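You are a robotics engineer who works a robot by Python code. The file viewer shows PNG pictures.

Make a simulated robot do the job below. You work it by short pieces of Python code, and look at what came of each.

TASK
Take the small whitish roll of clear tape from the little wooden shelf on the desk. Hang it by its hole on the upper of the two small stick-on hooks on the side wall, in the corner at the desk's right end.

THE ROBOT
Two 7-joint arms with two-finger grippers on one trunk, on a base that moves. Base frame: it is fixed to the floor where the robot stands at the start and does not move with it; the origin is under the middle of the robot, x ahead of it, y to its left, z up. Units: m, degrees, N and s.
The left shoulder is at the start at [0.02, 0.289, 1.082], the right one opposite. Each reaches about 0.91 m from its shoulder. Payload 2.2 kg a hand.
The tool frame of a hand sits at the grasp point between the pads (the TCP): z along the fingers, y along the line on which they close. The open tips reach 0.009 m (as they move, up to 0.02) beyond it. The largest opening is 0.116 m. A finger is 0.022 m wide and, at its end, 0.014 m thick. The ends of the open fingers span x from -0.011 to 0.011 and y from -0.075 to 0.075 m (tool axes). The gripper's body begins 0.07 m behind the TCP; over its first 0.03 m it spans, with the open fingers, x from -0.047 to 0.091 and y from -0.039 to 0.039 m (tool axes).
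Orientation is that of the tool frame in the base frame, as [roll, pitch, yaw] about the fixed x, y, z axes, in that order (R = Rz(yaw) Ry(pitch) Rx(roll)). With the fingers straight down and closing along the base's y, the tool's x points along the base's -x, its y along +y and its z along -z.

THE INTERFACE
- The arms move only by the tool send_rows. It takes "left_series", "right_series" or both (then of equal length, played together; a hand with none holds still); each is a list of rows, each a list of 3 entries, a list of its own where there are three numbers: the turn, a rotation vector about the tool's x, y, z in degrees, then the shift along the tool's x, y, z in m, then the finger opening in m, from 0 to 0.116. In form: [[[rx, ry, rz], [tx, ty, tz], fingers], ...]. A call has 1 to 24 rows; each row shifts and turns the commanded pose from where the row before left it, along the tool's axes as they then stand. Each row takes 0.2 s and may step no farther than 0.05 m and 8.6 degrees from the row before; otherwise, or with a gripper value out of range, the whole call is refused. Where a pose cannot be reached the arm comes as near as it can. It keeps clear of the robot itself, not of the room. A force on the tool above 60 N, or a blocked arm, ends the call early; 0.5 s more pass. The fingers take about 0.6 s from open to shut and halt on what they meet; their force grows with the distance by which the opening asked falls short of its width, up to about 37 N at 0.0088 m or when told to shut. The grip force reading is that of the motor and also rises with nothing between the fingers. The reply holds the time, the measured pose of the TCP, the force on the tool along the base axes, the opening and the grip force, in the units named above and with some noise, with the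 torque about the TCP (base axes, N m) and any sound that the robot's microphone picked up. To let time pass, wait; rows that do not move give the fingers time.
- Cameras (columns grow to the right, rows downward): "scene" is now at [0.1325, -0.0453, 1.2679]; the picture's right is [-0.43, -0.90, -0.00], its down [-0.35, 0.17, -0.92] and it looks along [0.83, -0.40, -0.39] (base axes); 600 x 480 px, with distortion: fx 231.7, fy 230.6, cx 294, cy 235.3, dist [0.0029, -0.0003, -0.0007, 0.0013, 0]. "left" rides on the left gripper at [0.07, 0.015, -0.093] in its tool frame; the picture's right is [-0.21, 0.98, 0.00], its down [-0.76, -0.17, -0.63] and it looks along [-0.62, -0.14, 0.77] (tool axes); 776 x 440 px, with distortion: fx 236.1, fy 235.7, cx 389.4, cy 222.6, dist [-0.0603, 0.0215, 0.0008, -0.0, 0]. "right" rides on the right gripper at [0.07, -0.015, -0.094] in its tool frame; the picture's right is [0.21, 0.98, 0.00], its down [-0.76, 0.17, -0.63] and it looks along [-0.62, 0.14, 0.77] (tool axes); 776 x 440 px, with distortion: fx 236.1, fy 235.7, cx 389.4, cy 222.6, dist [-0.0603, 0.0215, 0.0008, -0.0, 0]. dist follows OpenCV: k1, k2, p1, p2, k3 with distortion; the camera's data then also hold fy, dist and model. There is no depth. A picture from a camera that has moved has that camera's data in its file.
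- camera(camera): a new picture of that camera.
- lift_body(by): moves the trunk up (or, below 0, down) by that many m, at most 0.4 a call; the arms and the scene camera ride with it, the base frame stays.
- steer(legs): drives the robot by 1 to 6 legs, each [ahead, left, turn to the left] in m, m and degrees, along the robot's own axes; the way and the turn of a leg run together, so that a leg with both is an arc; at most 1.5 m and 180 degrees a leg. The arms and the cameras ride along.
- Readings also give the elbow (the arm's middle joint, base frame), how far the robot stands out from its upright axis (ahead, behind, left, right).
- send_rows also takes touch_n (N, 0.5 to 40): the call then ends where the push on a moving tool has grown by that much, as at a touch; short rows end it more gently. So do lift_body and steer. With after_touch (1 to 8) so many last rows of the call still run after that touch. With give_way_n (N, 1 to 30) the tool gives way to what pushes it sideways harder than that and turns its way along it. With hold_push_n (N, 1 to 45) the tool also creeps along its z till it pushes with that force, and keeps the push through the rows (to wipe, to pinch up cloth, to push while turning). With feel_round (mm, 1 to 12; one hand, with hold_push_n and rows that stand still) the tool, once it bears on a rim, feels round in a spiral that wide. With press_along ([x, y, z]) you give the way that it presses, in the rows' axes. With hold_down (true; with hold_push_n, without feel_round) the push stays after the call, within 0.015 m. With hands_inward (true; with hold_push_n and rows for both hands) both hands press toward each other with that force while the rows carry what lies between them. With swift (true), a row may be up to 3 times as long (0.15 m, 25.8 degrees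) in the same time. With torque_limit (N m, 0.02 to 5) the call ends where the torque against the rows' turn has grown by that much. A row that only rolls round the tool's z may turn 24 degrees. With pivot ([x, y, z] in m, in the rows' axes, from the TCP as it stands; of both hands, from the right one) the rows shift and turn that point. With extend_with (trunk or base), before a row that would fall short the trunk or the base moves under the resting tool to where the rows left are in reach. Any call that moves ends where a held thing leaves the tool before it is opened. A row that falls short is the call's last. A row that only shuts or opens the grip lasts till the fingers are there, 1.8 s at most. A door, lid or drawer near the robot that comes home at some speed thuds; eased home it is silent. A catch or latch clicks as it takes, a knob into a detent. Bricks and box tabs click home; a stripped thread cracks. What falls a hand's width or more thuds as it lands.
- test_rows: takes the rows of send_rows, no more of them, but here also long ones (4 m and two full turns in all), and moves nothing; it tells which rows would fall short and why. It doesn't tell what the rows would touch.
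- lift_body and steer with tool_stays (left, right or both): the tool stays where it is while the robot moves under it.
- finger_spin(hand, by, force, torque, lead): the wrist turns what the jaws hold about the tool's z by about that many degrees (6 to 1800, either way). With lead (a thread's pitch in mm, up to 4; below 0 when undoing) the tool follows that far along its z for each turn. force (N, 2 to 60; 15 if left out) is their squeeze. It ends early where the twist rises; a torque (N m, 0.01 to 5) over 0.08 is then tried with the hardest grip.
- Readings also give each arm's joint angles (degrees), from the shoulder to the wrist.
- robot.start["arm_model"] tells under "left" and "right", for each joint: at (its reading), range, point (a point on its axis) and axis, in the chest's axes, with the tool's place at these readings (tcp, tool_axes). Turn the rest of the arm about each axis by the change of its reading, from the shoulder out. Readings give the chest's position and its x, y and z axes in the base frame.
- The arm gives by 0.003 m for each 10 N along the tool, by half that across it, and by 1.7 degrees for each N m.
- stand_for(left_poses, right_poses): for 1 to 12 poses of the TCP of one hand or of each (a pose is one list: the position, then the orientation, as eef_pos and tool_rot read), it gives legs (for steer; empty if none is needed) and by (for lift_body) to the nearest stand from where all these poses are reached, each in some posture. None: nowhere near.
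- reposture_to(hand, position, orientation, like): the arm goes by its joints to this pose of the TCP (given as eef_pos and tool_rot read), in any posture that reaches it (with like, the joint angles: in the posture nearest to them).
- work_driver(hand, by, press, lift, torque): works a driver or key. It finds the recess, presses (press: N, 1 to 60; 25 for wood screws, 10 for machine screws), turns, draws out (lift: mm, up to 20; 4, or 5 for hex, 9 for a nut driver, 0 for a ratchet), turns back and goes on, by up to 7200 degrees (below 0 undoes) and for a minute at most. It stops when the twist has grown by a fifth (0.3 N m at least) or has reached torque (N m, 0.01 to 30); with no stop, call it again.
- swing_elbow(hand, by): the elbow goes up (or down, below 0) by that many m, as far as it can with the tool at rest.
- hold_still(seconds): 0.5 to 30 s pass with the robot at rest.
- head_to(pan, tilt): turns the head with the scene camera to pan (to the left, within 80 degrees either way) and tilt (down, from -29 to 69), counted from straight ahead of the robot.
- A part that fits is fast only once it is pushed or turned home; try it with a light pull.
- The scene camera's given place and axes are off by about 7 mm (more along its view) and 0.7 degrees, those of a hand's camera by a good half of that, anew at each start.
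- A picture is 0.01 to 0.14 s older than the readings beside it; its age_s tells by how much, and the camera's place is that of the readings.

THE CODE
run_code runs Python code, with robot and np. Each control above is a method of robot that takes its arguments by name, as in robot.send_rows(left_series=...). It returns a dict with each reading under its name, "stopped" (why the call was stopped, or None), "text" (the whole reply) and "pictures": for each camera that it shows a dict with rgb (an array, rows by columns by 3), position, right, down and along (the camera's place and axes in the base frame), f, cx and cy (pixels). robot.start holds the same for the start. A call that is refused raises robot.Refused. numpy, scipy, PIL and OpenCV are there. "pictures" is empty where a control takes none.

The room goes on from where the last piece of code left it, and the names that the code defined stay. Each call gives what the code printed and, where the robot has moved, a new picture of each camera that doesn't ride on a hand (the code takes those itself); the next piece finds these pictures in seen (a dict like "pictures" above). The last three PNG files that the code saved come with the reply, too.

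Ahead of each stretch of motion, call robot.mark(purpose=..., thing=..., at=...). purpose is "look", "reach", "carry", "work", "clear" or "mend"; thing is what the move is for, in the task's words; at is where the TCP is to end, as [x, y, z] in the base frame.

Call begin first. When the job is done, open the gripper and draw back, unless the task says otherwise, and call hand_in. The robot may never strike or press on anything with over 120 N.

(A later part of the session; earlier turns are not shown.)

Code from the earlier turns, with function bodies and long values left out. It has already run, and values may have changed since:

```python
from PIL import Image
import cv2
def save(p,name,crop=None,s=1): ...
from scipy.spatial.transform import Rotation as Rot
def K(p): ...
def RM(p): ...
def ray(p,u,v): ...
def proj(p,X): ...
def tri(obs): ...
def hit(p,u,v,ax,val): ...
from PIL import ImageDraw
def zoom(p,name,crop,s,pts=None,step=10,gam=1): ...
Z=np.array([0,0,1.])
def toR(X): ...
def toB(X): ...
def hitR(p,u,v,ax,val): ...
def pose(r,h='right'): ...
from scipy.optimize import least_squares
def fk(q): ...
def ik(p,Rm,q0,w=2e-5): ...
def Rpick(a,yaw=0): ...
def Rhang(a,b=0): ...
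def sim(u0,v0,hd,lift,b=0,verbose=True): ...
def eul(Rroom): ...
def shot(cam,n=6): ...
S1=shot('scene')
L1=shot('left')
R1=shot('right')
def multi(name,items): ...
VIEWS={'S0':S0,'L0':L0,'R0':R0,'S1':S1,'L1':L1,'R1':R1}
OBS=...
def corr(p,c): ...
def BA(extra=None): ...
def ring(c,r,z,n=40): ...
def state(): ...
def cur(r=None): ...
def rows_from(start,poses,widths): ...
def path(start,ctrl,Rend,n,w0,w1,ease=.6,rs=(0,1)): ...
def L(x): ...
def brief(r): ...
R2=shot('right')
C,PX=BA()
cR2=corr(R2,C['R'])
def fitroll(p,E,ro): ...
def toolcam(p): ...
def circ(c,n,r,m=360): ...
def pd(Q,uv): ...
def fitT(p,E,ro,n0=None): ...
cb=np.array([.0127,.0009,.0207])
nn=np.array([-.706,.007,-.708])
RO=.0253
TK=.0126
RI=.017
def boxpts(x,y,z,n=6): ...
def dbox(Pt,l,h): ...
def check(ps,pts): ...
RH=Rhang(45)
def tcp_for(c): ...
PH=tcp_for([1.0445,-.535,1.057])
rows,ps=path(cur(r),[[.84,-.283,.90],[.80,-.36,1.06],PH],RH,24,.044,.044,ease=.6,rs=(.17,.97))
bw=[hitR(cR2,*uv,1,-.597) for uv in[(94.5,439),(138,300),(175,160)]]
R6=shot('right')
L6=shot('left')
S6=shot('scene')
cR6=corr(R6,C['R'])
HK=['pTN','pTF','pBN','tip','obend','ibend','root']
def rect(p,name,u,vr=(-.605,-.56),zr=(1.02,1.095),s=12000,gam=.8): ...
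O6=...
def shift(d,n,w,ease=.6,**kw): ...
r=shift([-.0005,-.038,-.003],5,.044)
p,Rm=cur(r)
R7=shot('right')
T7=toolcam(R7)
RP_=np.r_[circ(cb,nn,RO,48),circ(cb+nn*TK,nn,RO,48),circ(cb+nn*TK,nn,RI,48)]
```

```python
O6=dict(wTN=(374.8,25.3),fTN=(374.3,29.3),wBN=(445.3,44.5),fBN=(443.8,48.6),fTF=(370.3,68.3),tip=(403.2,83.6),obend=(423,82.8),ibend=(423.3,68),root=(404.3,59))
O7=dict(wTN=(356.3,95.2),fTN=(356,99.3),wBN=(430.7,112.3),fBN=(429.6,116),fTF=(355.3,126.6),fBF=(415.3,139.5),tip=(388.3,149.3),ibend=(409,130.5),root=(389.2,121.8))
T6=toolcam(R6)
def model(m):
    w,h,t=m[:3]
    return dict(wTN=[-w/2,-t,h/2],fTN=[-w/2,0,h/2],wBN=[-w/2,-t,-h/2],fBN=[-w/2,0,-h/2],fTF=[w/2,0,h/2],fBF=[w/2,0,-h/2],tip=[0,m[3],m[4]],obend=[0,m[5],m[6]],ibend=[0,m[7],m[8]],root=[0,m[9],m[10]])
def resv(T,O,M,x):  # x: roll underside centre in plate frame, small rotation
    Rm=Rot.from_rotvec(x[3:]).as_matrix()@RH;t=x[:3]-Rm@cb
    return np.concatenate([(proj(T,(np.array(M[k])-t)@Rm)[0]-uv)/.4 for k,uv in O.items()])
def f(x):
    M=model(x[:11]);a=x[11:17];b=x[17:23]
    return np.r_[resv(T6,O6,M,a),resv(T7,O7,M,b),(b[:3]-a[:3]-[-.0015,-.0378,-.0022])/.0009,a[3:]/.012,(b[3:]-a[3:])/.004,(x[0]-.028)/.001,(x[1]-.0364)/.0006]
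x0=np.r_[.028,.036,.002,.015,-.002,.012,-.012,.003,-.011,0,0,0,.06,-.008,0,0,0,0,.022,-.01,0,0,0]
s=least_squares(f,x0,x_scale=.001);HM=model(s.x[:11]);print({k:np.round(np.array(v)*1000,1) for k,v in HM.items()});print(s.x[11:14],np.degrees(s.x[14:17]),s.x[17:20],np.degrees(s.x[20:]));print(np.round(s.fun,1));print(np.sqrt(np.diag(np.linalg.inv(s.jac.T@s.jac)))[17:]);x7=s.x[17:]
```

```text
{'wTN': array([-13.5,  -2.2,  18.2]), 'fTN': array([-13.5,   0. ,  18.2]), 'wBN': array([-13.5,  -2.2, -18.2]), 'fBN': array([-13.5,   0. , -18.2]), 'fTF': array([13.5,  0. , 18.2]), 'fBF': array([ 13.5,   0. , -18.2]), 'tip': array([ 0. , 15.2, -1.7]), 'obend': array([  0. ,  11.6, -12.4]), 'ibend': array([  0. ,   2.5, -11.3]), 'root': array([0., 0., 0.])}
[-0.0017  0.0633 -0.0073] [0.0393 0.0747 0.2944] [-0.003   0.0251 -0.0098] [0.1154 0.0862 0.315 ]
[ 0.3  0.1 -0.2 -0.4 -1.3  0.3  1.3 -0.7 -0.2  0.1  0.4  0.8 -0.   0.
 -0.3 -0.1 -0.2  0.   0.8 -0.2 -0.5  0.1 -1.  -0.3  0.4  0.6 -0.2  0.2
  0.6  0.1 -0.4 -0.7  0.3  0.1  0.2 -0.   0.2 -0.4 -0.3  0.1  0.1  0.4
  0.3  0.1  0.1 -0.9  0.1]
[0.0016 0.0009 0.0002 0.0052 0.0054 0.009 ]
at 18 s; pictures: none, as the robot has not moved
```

```python
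def step(d,n,w,ease=.6,**kw):
    p,Rm=cur(r);rows,ps=path((p,Rm),[p+np.array(d)],Rm,n,w,w,ease=ease);return robot.send_rows(right_series=rows,**kw)
r=step([.003,-.0235,-.001],7,.044,ease=.4,touch_n=2.5);brief(r);r8=r
p,Rm=cur(r);print('roll',p+Rm@cb,Rm@nn)
R8=shot('right');T8=toolcam(R8)
def hookpts(T,x):
    Rm=Rot.from_rotvec(x7[3:]).as_matrix()@RH;t=np.array(x)-Rm@cb
    return proj(T,(np.array(list(HM.values()))-t)@Rm)
zoom(R8,'a.png',(320,110,480,230),8,hookpts(T8,[0,.0016,-.0108]),10,.8)
multi('b.png',[(R7,(0,0,776,440),1,None,100),(R8,(0,0,776,440),1,None,100)])
```

```text
stopped None clock 19.9
room tcp [ 1.0424 -0.57    1.0542] z [ 0.7071 -0.7071 -0.0017] y [-0.0037 -0.0012 -1.    ]
F room [-0.3517 -0.2372 -0.5   ] M [0.01, 0.01, 0.01] w 0.0485 grip 22.0
q [122.4, 33.0, 7.1, 65.9, -150.3, -51.2, 44.9] elbow [ 0.5962 -0.3877  1.222 ] chest [0.2474, 0.1178, 1.0826]
right joints allow a turn about the tool's z of: [140.0, -340.0]
roll [ 1.048  -0.5936  1.0533] [-0.0014  0.9998 -0.0082]
at 20 s; pictures: scene, a.png, b.png
```

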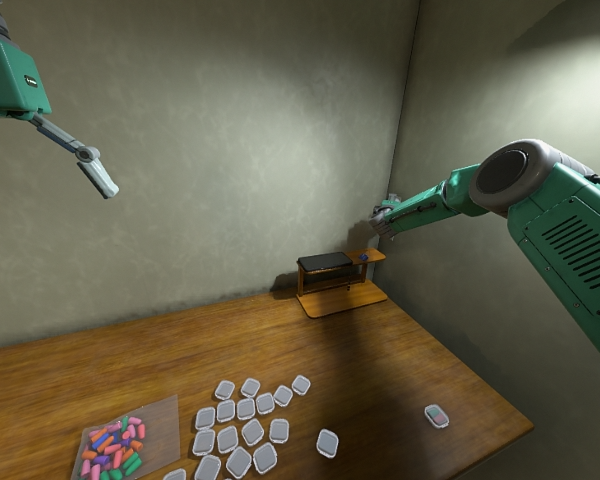

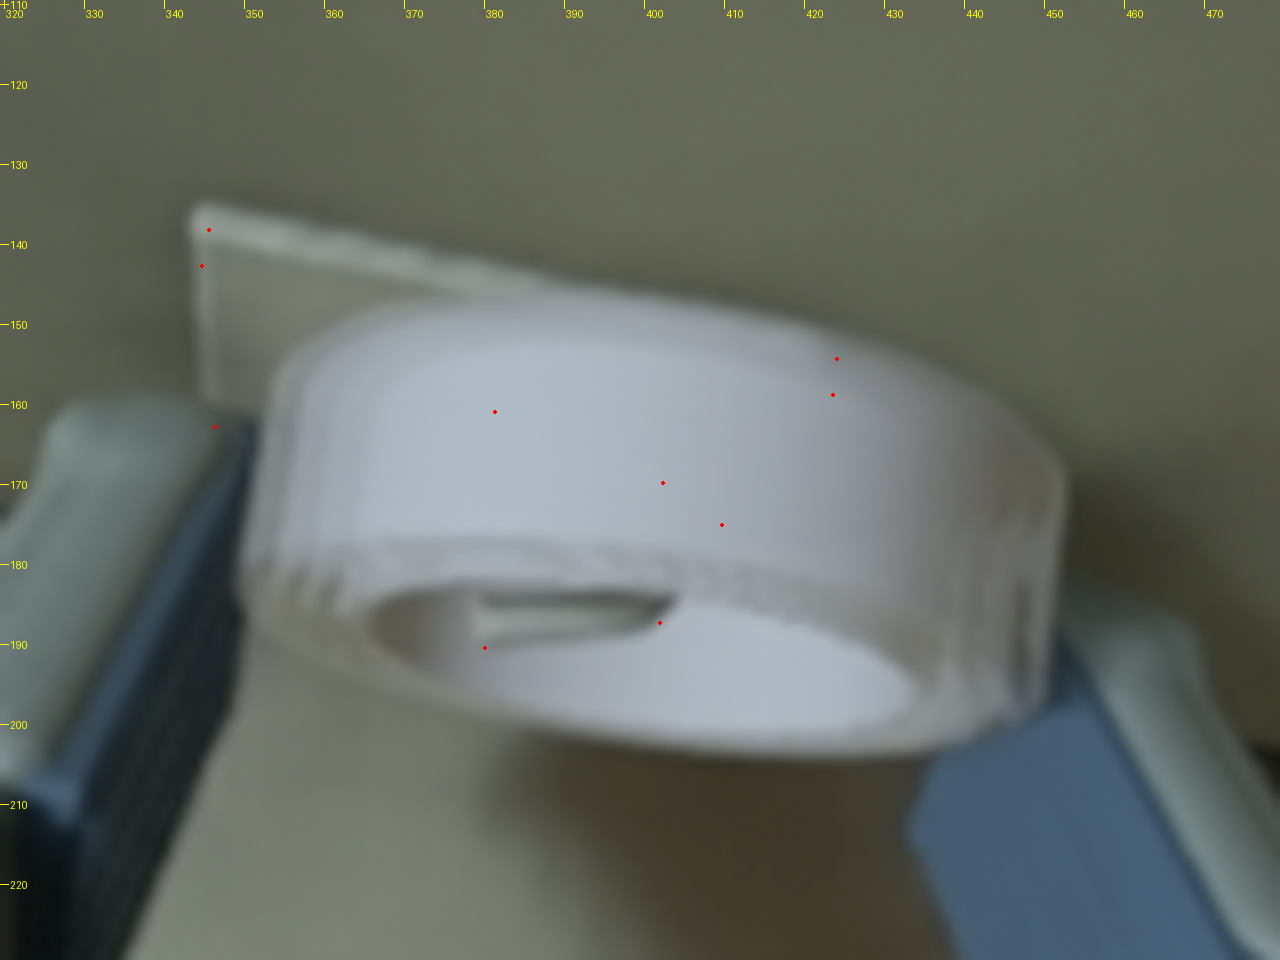

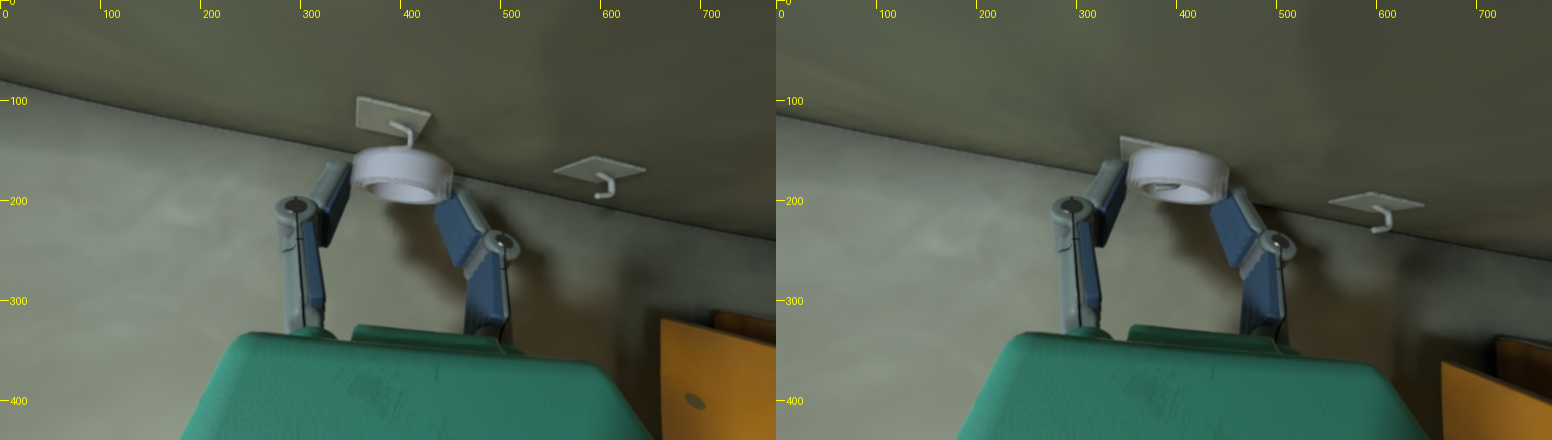

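```python
def locate(T,O,u0=0):
    s=least_squares(lambda x:np.r_[resv(T,O,HM,x),(x[3:]-x7[3:])/.003,(x[0]-u0)/.0015],np.r_[0,.003,-.011,x7[3:]],x_scale=.001);return s.x[:3],np.round(s.fun,1)
x8,e=locate(T8,dict(wTN=(343.8,134.6),fTN=(343,139),fTF=(344.6,159.3),tip=(378.5,187.5),obend=(400.7,184.5)));print(x8,e)
p,Rm=cur(r);dv=.0006-x8[1]
ps=[(p+np.array(d),Rm) for d in([0,dv*.5,-.0003],[0,dv*.9,-.001],[0,dv,-.002],[0,dv,-.003])]
r=robot.send_rows(right_series=rows_from((p,Rm),ps,[.044]*4),touch_n=2.5);brief(r);r9=r
R9=shot('right');T9=toolcam(R9)
zoom(R9,'a.png',(320,110,480,230),8,hookpts(T9,[x8[0],.0006,x8[2]-.003]),10,.8)
```

```text
[ 0.0007  0.0028 -0.0118] [-0.1 -0.5 -0.3  0.   0.7  1.5  0.2 -0.4 -0.3 -0.4 -0.3  0.4  0.4  0.5]
stopped stopped in row 4 (right hand): the force on the tool changed by as much as was asked; the commanded pose now lies on the row's line, as far along as the tool got clock 21.2
room tcp [ 1.0427 -0.5707  1.0527] z [ 0.7071 -0.7071 -0.0017] y [-0.0037 -0.0012 -1.    ]
F room [-0.0492  1.8433 -0.2   ] M [0.02, 0.01, -0.01] w 0.0485 grip 21.5
q [122.1, 33.1, 7.1, 65.5, -150.4, -50.9, 45.0] elbow [ 0.5986 -0.3862  1.2235] chest [0.2473, 0.1183, 1.0826]
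right joints allow a turn about the tool's z of: [140.0, -340.0]
stopped in row 4 (right hand): the force on the tool changed by as much as was asked; the commanded pose now lies on the row's line, as far along as the tool got
at 21 s; pictures: scene, a.png
```

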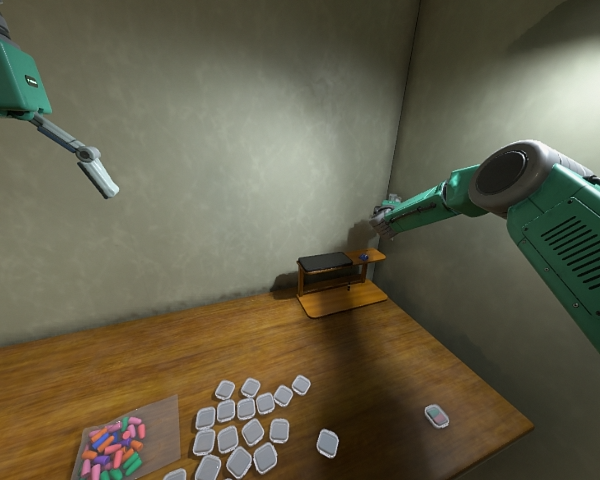

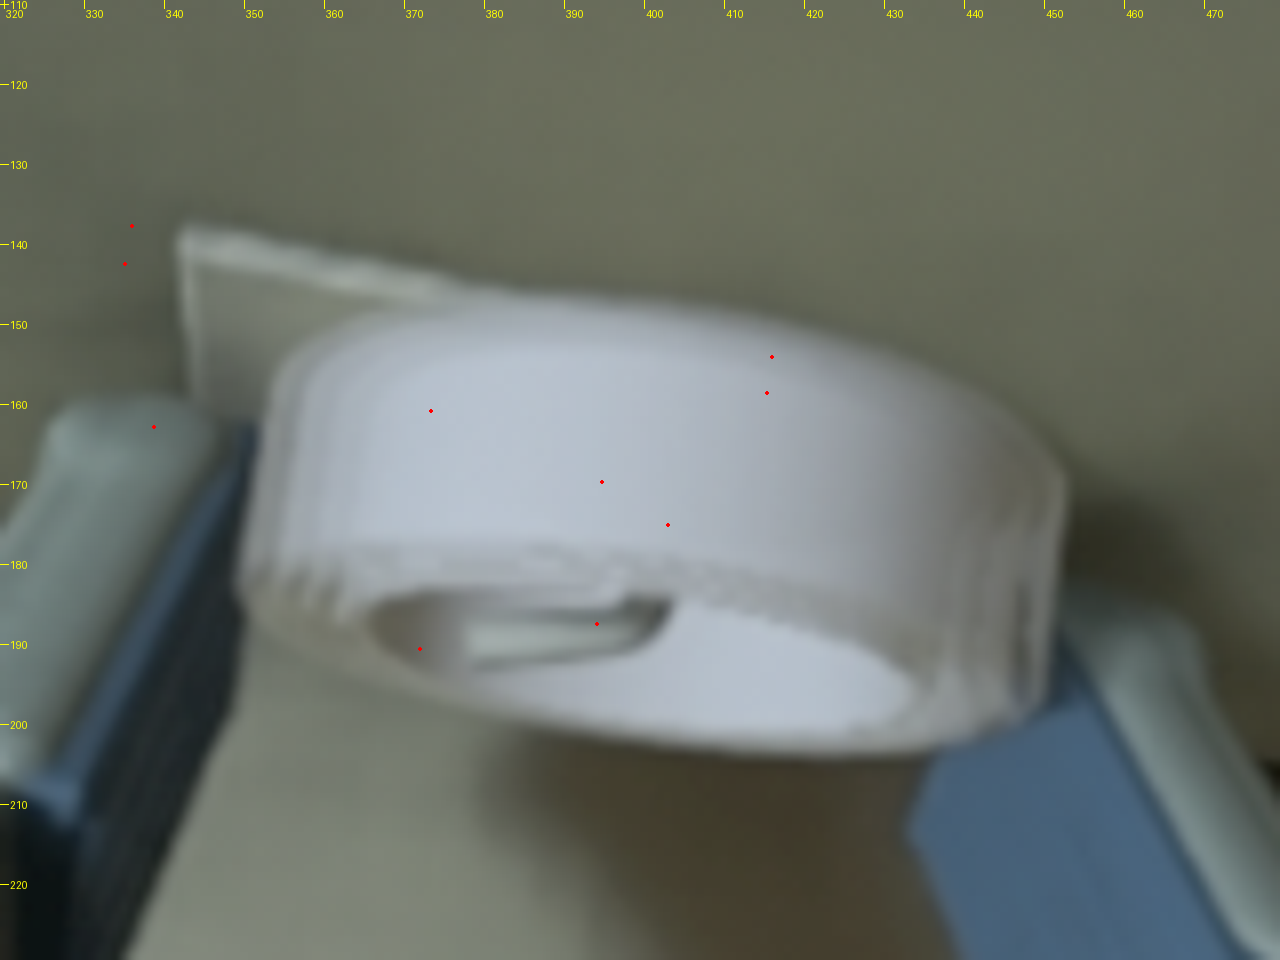

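```python
x9,e=locate(T9,dict(wTN=(342,137.2),fTN=(341.5,141.6),tip=(377.3,190.3),obend=(399.5,187.3)));print(x9,e)
L9=shot('left');S9=shot('scene')
multi('a.png',[(R1,(125,220,165,255),10),(R2,(70,228,125,278),8),(L1,(95,262,130,295),10),(R9,(545,180,655,240),5)])
p9,Rm9=pose(r9)
FP=np.r_[circ(cb+nn*TK,nn,RO,24),[[x,-.038,z] for x in(-.011,.011) for z in(.0195,-.02)]]@Rm9.T+p9
multi('b.png',[(L9,(10,295,90,365),9,proj(corr(L9,C['L']),FP)),(L1,(10,295,90,365),9)])
multi('c.png',[(R7,(545,145,655,205),7),(R6,(545,70,665,150),7)])
```

```text
[ 0.0012  0.0012 -0.0122] [ 0.4 -0.  -0.6  0.7  0.2 -0.3  0.1 -0.5 -0.3  0.2 -0.1  0.8]
at 21 s; pictures: a.png, b.png, c.png
```

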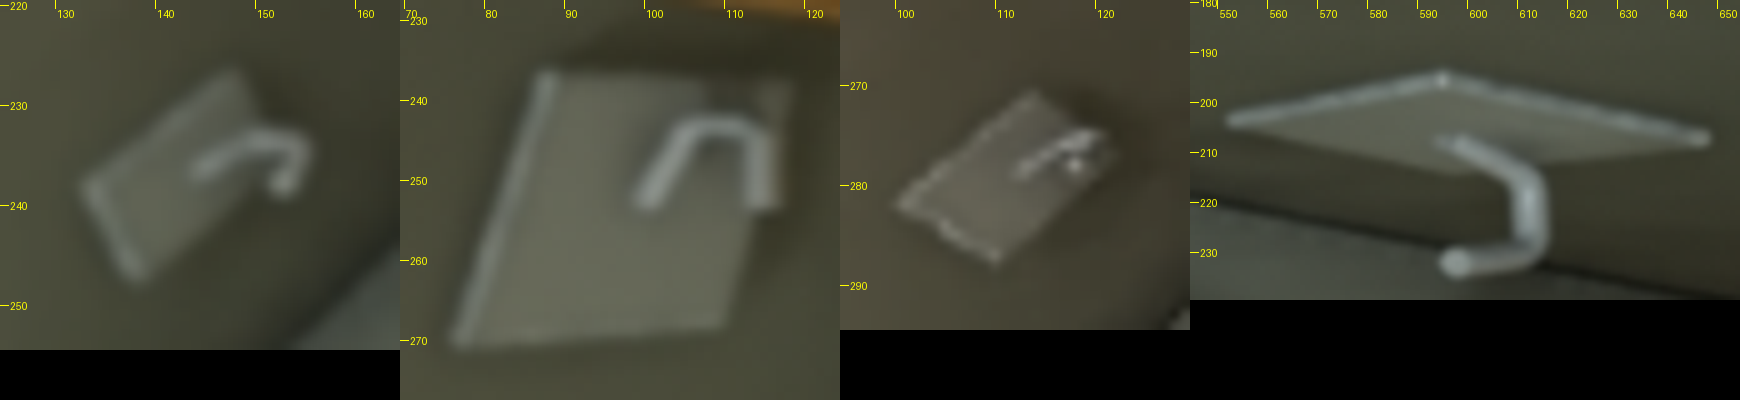

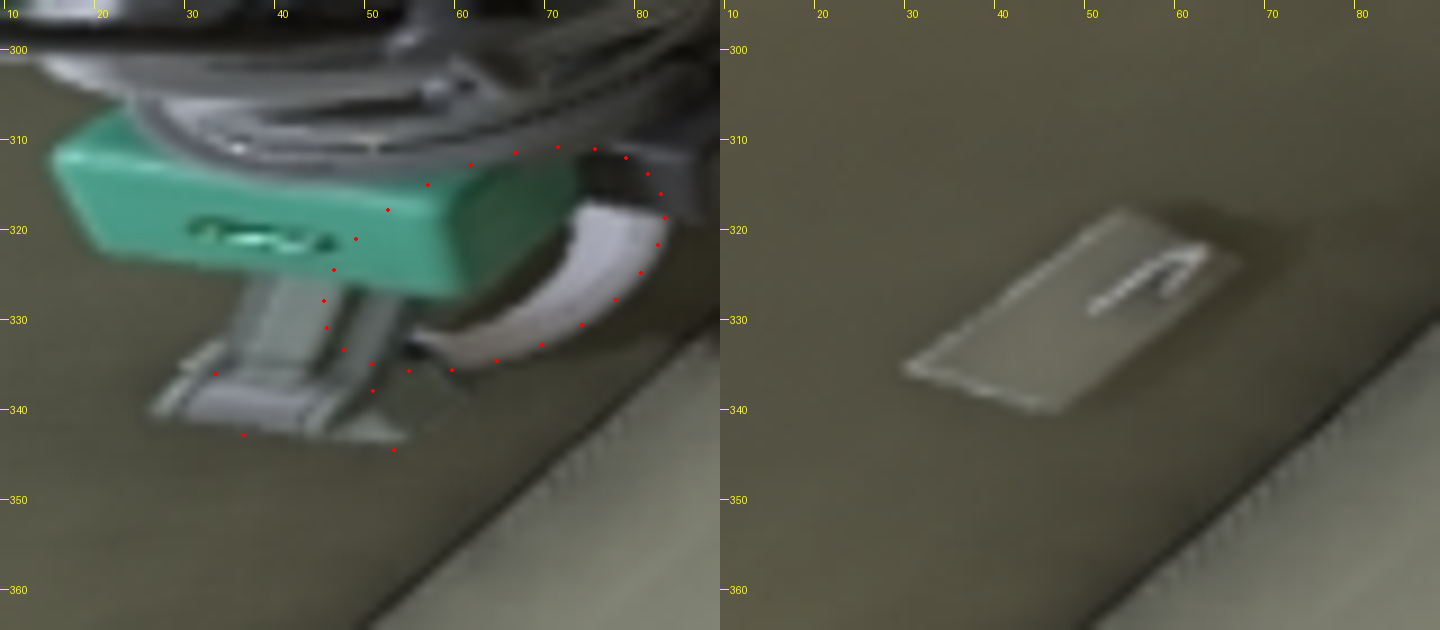

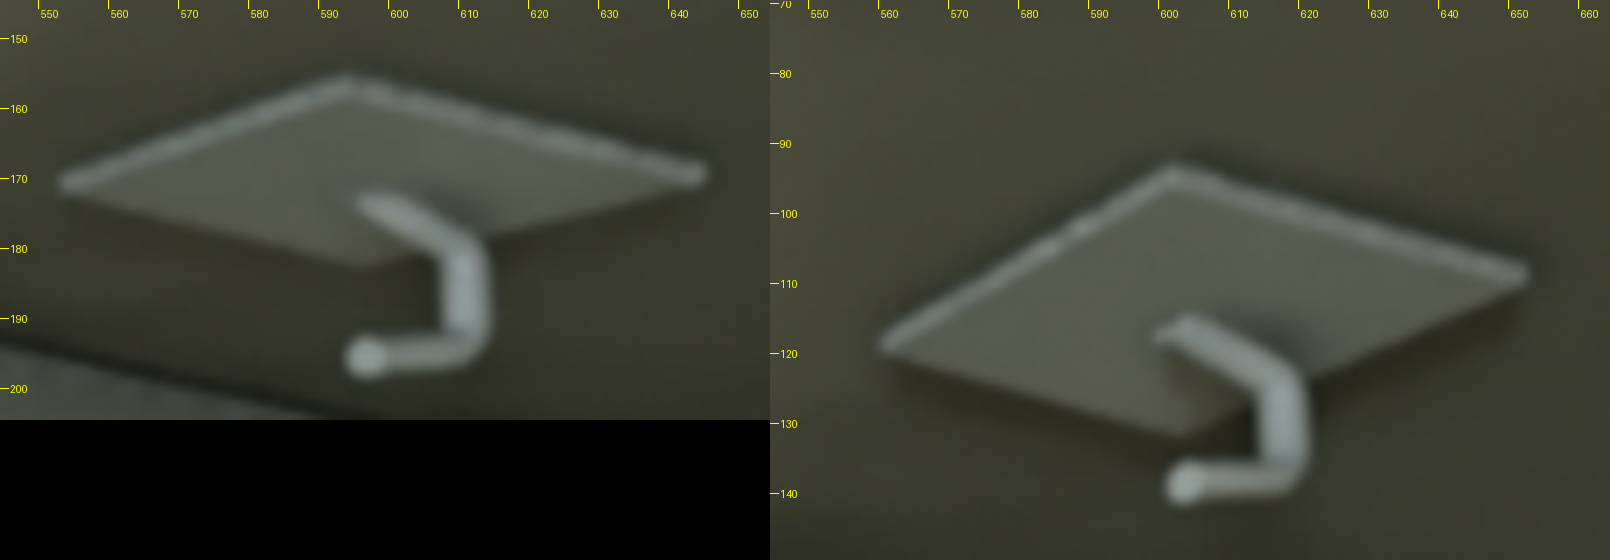

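```python
p,Rm=cur(r)
robot.mark(purpose='carry',thing='roll of clear tape',at=L(toB(p+[-.001,.0007,-.005])))
ps=[(p+np.array([-.001*min(1,i/3),.0007*min(1,i/1.5),-.0009*i]),Rm) for i in range(1,10)]
r=robot.send_rows(right_series=rows_from((p,Rm),ps,[.044]*9),touch_n=3);brief(r);r10=r
R10=shot('right');T10=toolcam(R10)
zoom(R10,'a.png',(320,110,480,230),8,hookpts(T10,[0,.0015,-.017]),10,.8)
```

```text
stopped stopped in row 6 (right hand): the force on the tool changed by as much as was asked; the commanded pose now lies on the row's line, as far along as the tool got clock 23.0
room tcp [ 1.0406 -0.5713  1.051 ] z [ 0.7071 -0.7071 -0.0017] y [-0.0049 -0.0025 -1.    ]
F room [0.9734 1.3389 1.7   ] M [-0.03, -0.01, 0.06] w 0.0485 grip 21.6
q [122.0, 33.2, 6.9, 65.9, -150.8, -51.1, 45.5] elbow [ 0.5973 -0.3845  1.2193] chest [0.2472, 0.1185, 1.0826]
right joints allow a turn about the tool's z of: [140.0, -340.0]
stopped in row 6 (right hand): the force on the tool changed by as much as was asked; the commanded pose now lies on the row's line, as far along as the tool got
at 23 s; pictures: scene, a.png
```

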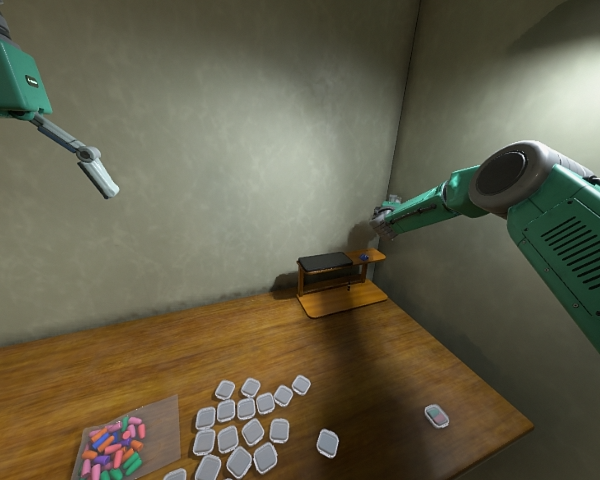

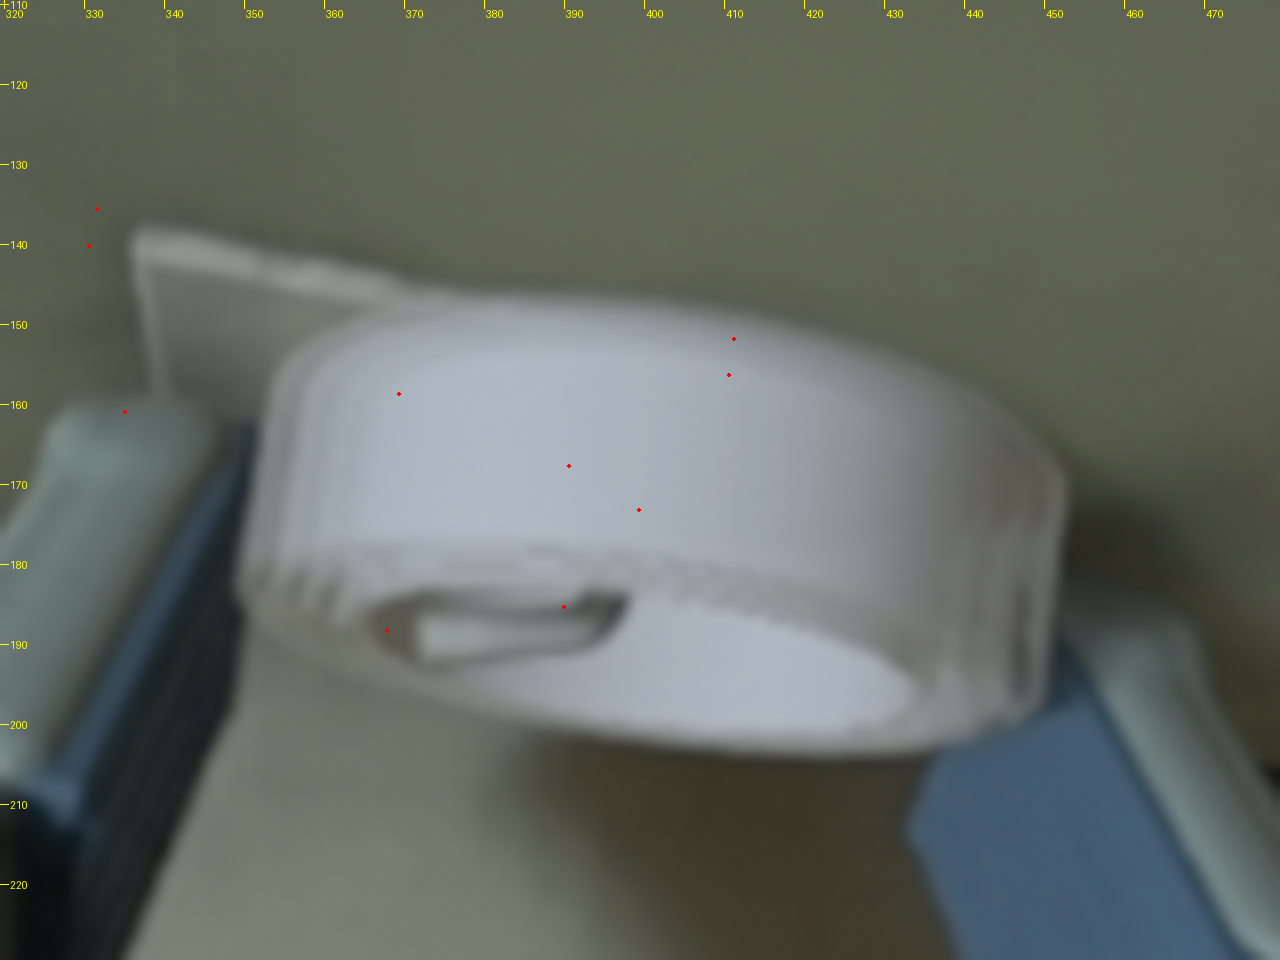

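```python
x10,e=locate(T10,dict(wTN=(336.2,137.3),fTN=(335.7,141.6),tip=(371.5,189.8),obend=(394,187)));print(x10,e)
p,Rm=cur(r)
ps=[(p+np.array([0,.0017*min(1,i/2),-.0008*max(i-1,.3)]),Rm) for i in range(1,12)]
r=robot.send_rows(right_series=rows_from((p,Rm),ps,[.044]*11),touch_n=3);brief(r);r11=r
R11=shot('right');T11=toolcam(R11)
zoom(R11,'a.png',(310,110,470,230),8,hookpts(T11,[0,.0015,-.019]),10,.8)
```

```text
[-0.0001  0.0012 -0.0149] [ 0.1 -0.2 -0.8  0.7  0.9  0.  -0.2 -0.6 -0.5  0.2 -0.1 -0. ]
stopped stopped in row 5 (right hand): the force on the tool changed by as much as was asked; the commanded pose now lies on the row's line, as far along as the tool got clock 24.5
room tcp [ 1.0402 -0.5709  1.0509] z [ 0.7059 -0.7083 -0.0017] y [-0.0025  0.     -1.    ]
F room [-0.4117 -0.0218  1.7   ] M [-0.05, 0.02, 0.0] w 0.0485 grip 21.6
q [122.1, 33.1, 6.9, 66.0, -150.6, -51.3, 45.5] elbow [ 0.5975 -0.3856  1.2189] chest [0.247, 0.118, 1.0826]
right joints allow a turn about the tool's z of: [140.0, -340.0]
stopped in row 5 (right hand): the force on the tool changed by as much as was asked; the commanded pose now lies on the row's line, as far along as the tool got
at 24 s; pictures: scene, a.png
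```

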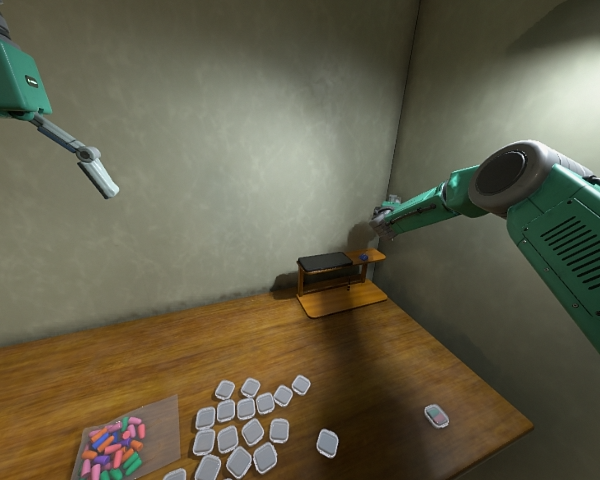

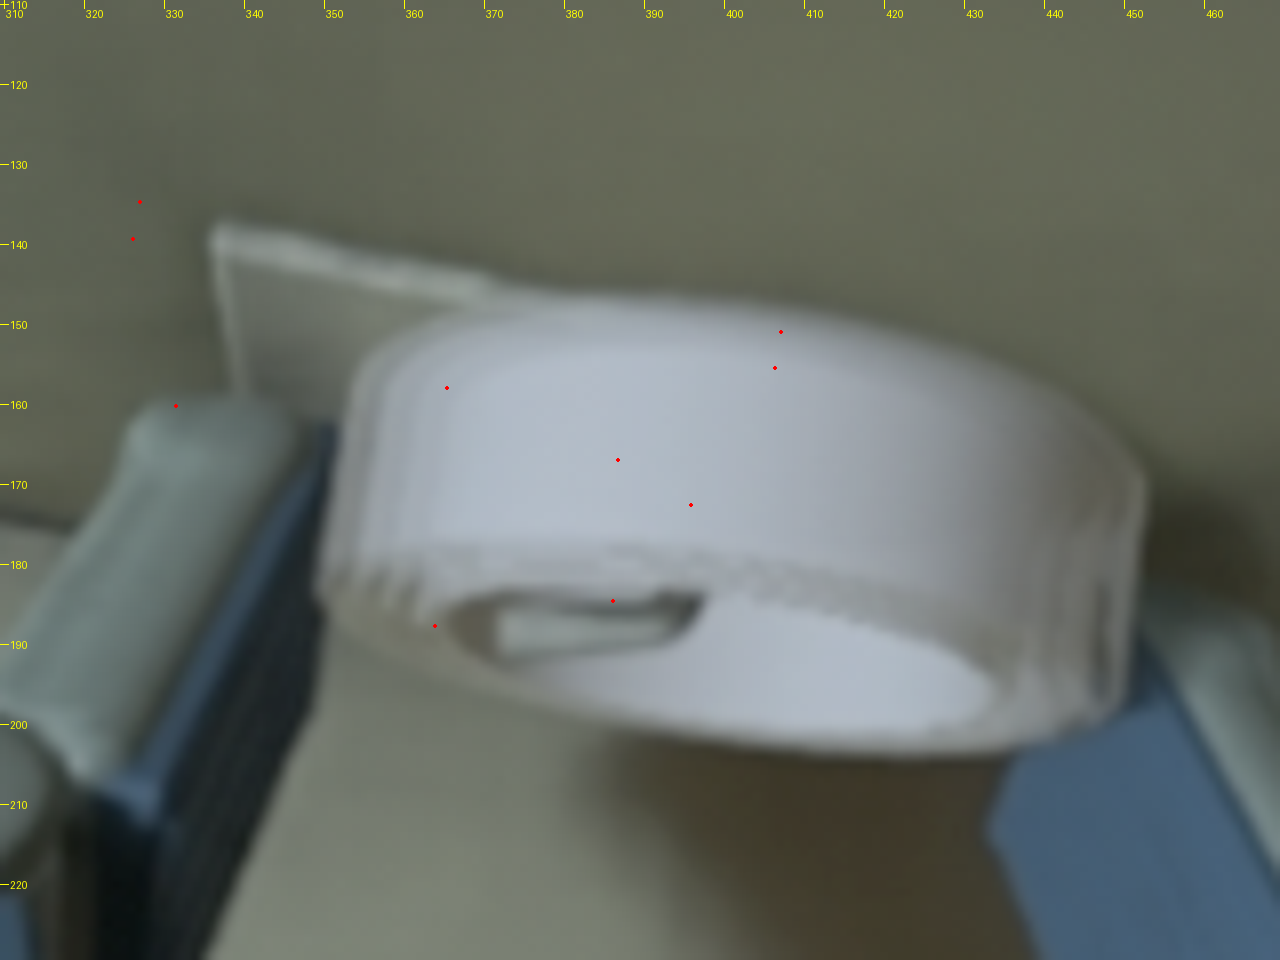

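```python
p,Rm=cur(r);OUT=np.array([.93,-.44,1.06])
robot.mark(purpose='clear',thing='roll of clear tape',at=L(toB(OUT)))
r=robot.send_rows(right_series=[[[0,0,0],[0,0,0],w] for w in(.050,.055,.062,.072)]);brief(r);r12=r
R12=shot('right');T12=toolcam(R12)
zoom(R12,'a.png',(290,110,500,250),7,None,10,.8)
```

```text
stopped None clock 26.5
room tcp [ 1.0418 -0.5695  1.0505] z [ 0.7059 -0.7083  0.0017] y [-0.     -0.0025 -1.    ]
F room [-0.4308 -0.12    0.3   ] M [-0.04, -0.05, 0.01] w 0.07 grip 0.0
q [122.0, 33.0, 6.9, 65.9, -150.7, -51.5, 45.7] elbow [ 0.5963 -0.384   1.2164] chest [0.2475, 0.1178, 1.0826]
right joints allow a turn about the tool's z of: [140.0, -340.0]
at 27 s; pictures: scene, a.png
```

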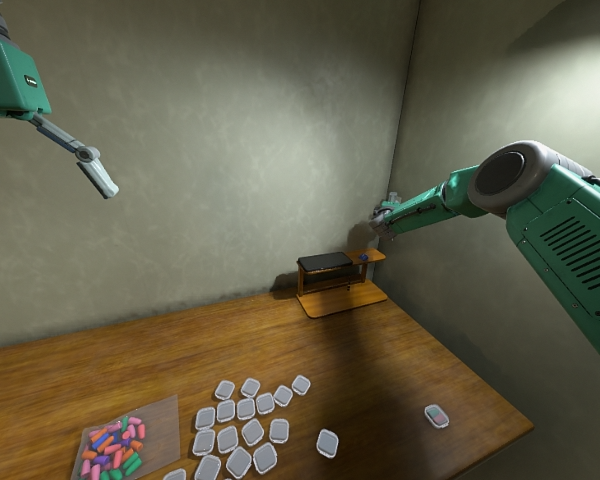

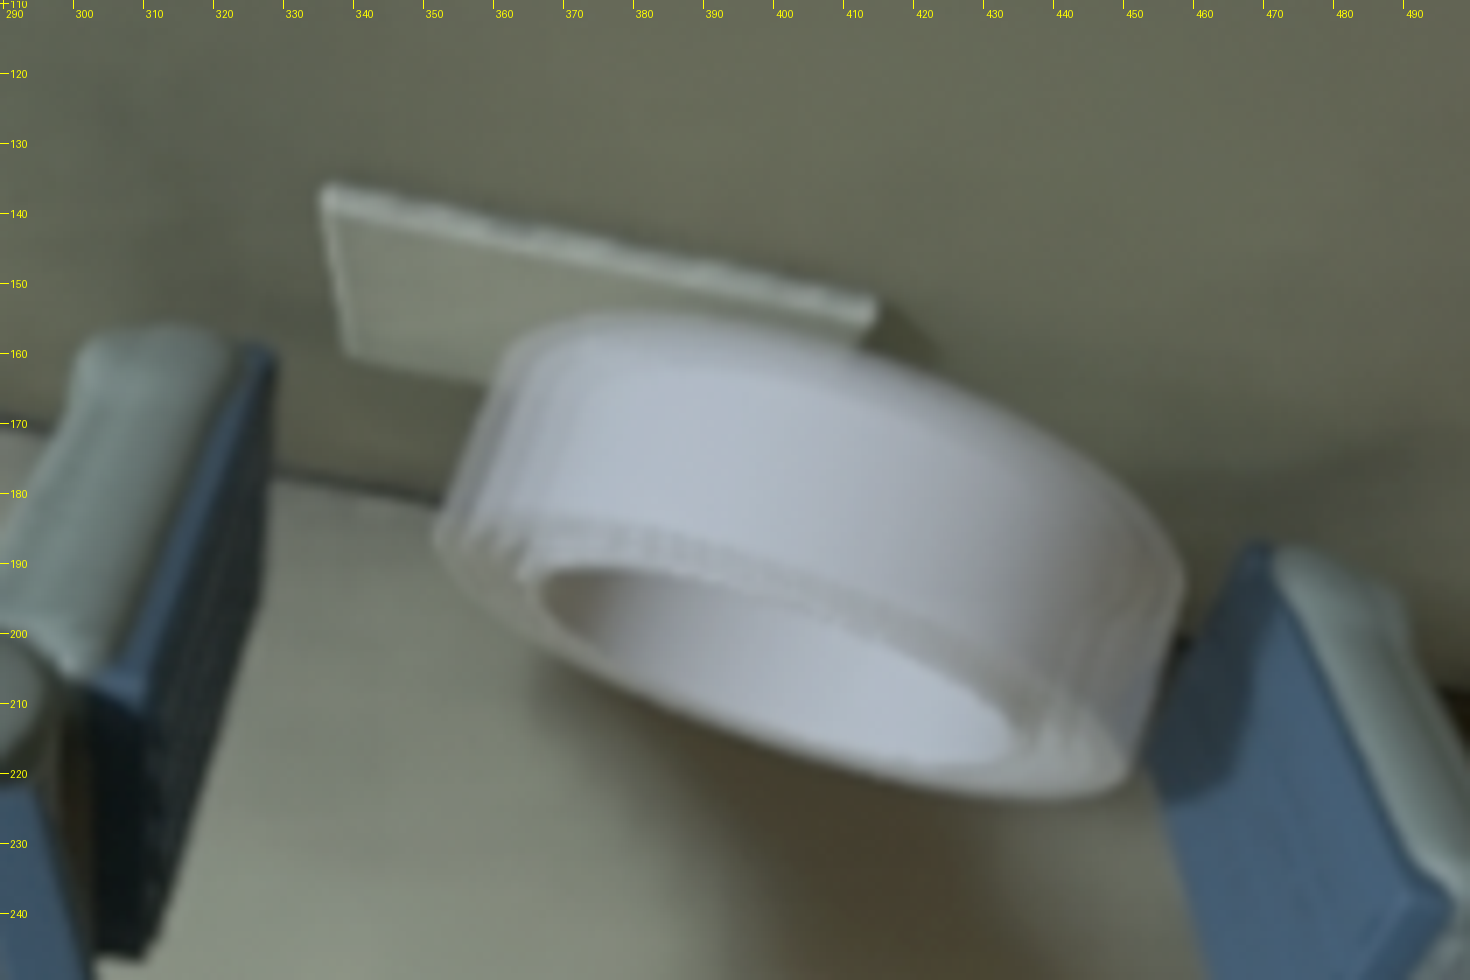

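```python
import time
E12={'to':[(351,186),(356,194),(372,205.5),(400,217),(420,222),(438,224),(450,220.5),(372,183.5)],'ti':[(366.5,194),(378,190.3),(400,195),(420,204),(433.5,215.5),(424,218.7),(400,213.5),(378,204.5)],'bo':[(362,159.5),(372,155),(385,154.3),(410,159.5),(430,167),(450,179.5),(458.7,191.5)]}
x,n,e=fitT(T12,E12,RO);print(x,n,e)
x12,e=locate(T12,dict(wTN=(335.7,135.5),fTN=(335,139.8),wBN=(415,152.2),fBN=(414,156.3),fTF=(338.5,160.2)));print(x12,e)
Rm=Rot.from_rotvec(x7[3:]).as_matrix()@RH;t=x12-Rm@cb
c=Rm@x[:3]+t;N=Rm@n;up=Z-N*(N@Z)/(N@N);up/=np.linalg.norm(up)
print('centre',c,'axis',N,'inner top wall side',c+up*x[4],'outer side',c+up*x[4]+N*x[3],'outer top wall side',c+up*RO)
Q=np.r_[circ(x[:3],n,RO),circ(x[:3]+n*x[3],n,RO)];print('roll y span',Q[:,1].min(),Q[:,1].max())
R13=shot('right');print(np.abs(R13['rgb'][150:230,345:465].astype(int)-R12['rgb'][150:230,345:465]).mean())
zoom(R13,'a.png',(290,110,500,250),7,np.r_[proj(T12,Q[::8]),hookpts(T12,x12)],10,.8)
```

```text
[0.0092 0.0048 0.0141 0.013  0.0173] [-0.6879 -0.1926 -0.7258] 0.28334130581217176
[-0.0004  0.0021 -0.0153] [ 0.2 -0.3 -0.3  0.5 -0.4 -1.   0.5 -0.1  0.   1.  -0.6  0.3  0.3 -0.3]
centre [-0.0027  0.0092 -0.0192] axis [-0.032   0.9991  0.1947] inner top wall side [-0.0026  0.0059 -0.0022] outer side [-0.003   0.0189  0.0003] outer top wall side [-0.0025  0.0044  0.0057]
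roll y span -0.022550774726815694 0.029636260251070787
5.958055555555555
at 27 s; pictures: a.png
```

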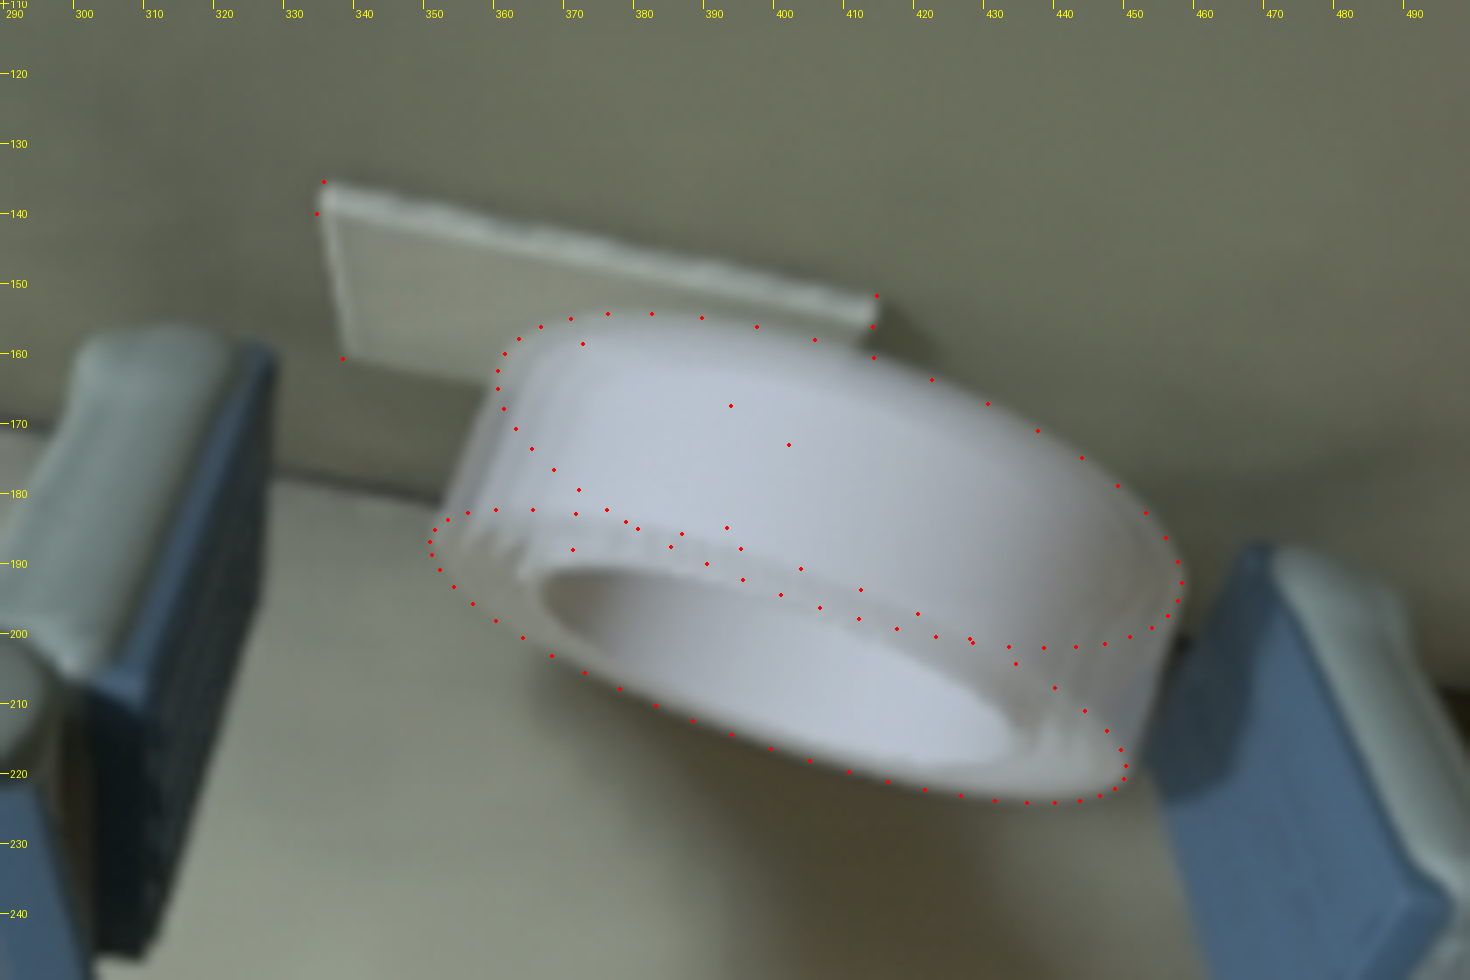

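```python
p,Rm=cur(r);OUT=p-Rm[:,2]*.16+[0,0,-.003]
robot.mark(purpose='clear',thing='roll of clear tape',at=L(toB(OUT)))
rows,ps=path((p,Rm),[OUT],Rm,9,.078,.10,ease=.8)
r=robot.send_rows(right_series=rows);brief(r)
R14=shot('right')
r=robot.hold_still(seconds=4);print(r['clock'],[l for l in r['text'].split('\n') if 'sound' in l or 'thud' in l])
R15=shot('right');L15=shot('left');S15=shot('scene')
u,v=proj(corr(R15,C['R']),toB([1.045,-.58,1.046]))[0].astype(int)
multi('a.png',[(R14,(u-45,v-40,u+45,v+40),8),(R15,(u-45,v-40,u+45,v+40),8)])
multi('b.png',[(L1,(10,170,280,360),3,None,50),(L15,(10,170,280,360),3,None,50)])
multi('c.png',[(S1,(285,180,425,325),6,None,20),(S15,(285,180,425,325),6,None,20)])
```

```text
stopped None clock 28.6
room tcp [ 0.9269 -0.4563  1.0463] z [ 0.7071 -0.7071  0.0017] y [-0.0025 -0.0049 -1.    ]
F room [ 0.0818 -0.6271 -0.4   ] M [-0.03, 0.03, 0.0] w 0.0984 grip 0.0
q [137.6, 31.1, 5.3, 103.8, -151.0, -76.5, 52.1] elbow [ 0.5515 -0.3803  1.2929] chest [0.2462, 0.1173, 1.0827]
right joints allow a turn about the tool's z of: [140.0, -190.0]
32.6 []
at 33 s; pictures: scene, a.png, b.png, c.png
```

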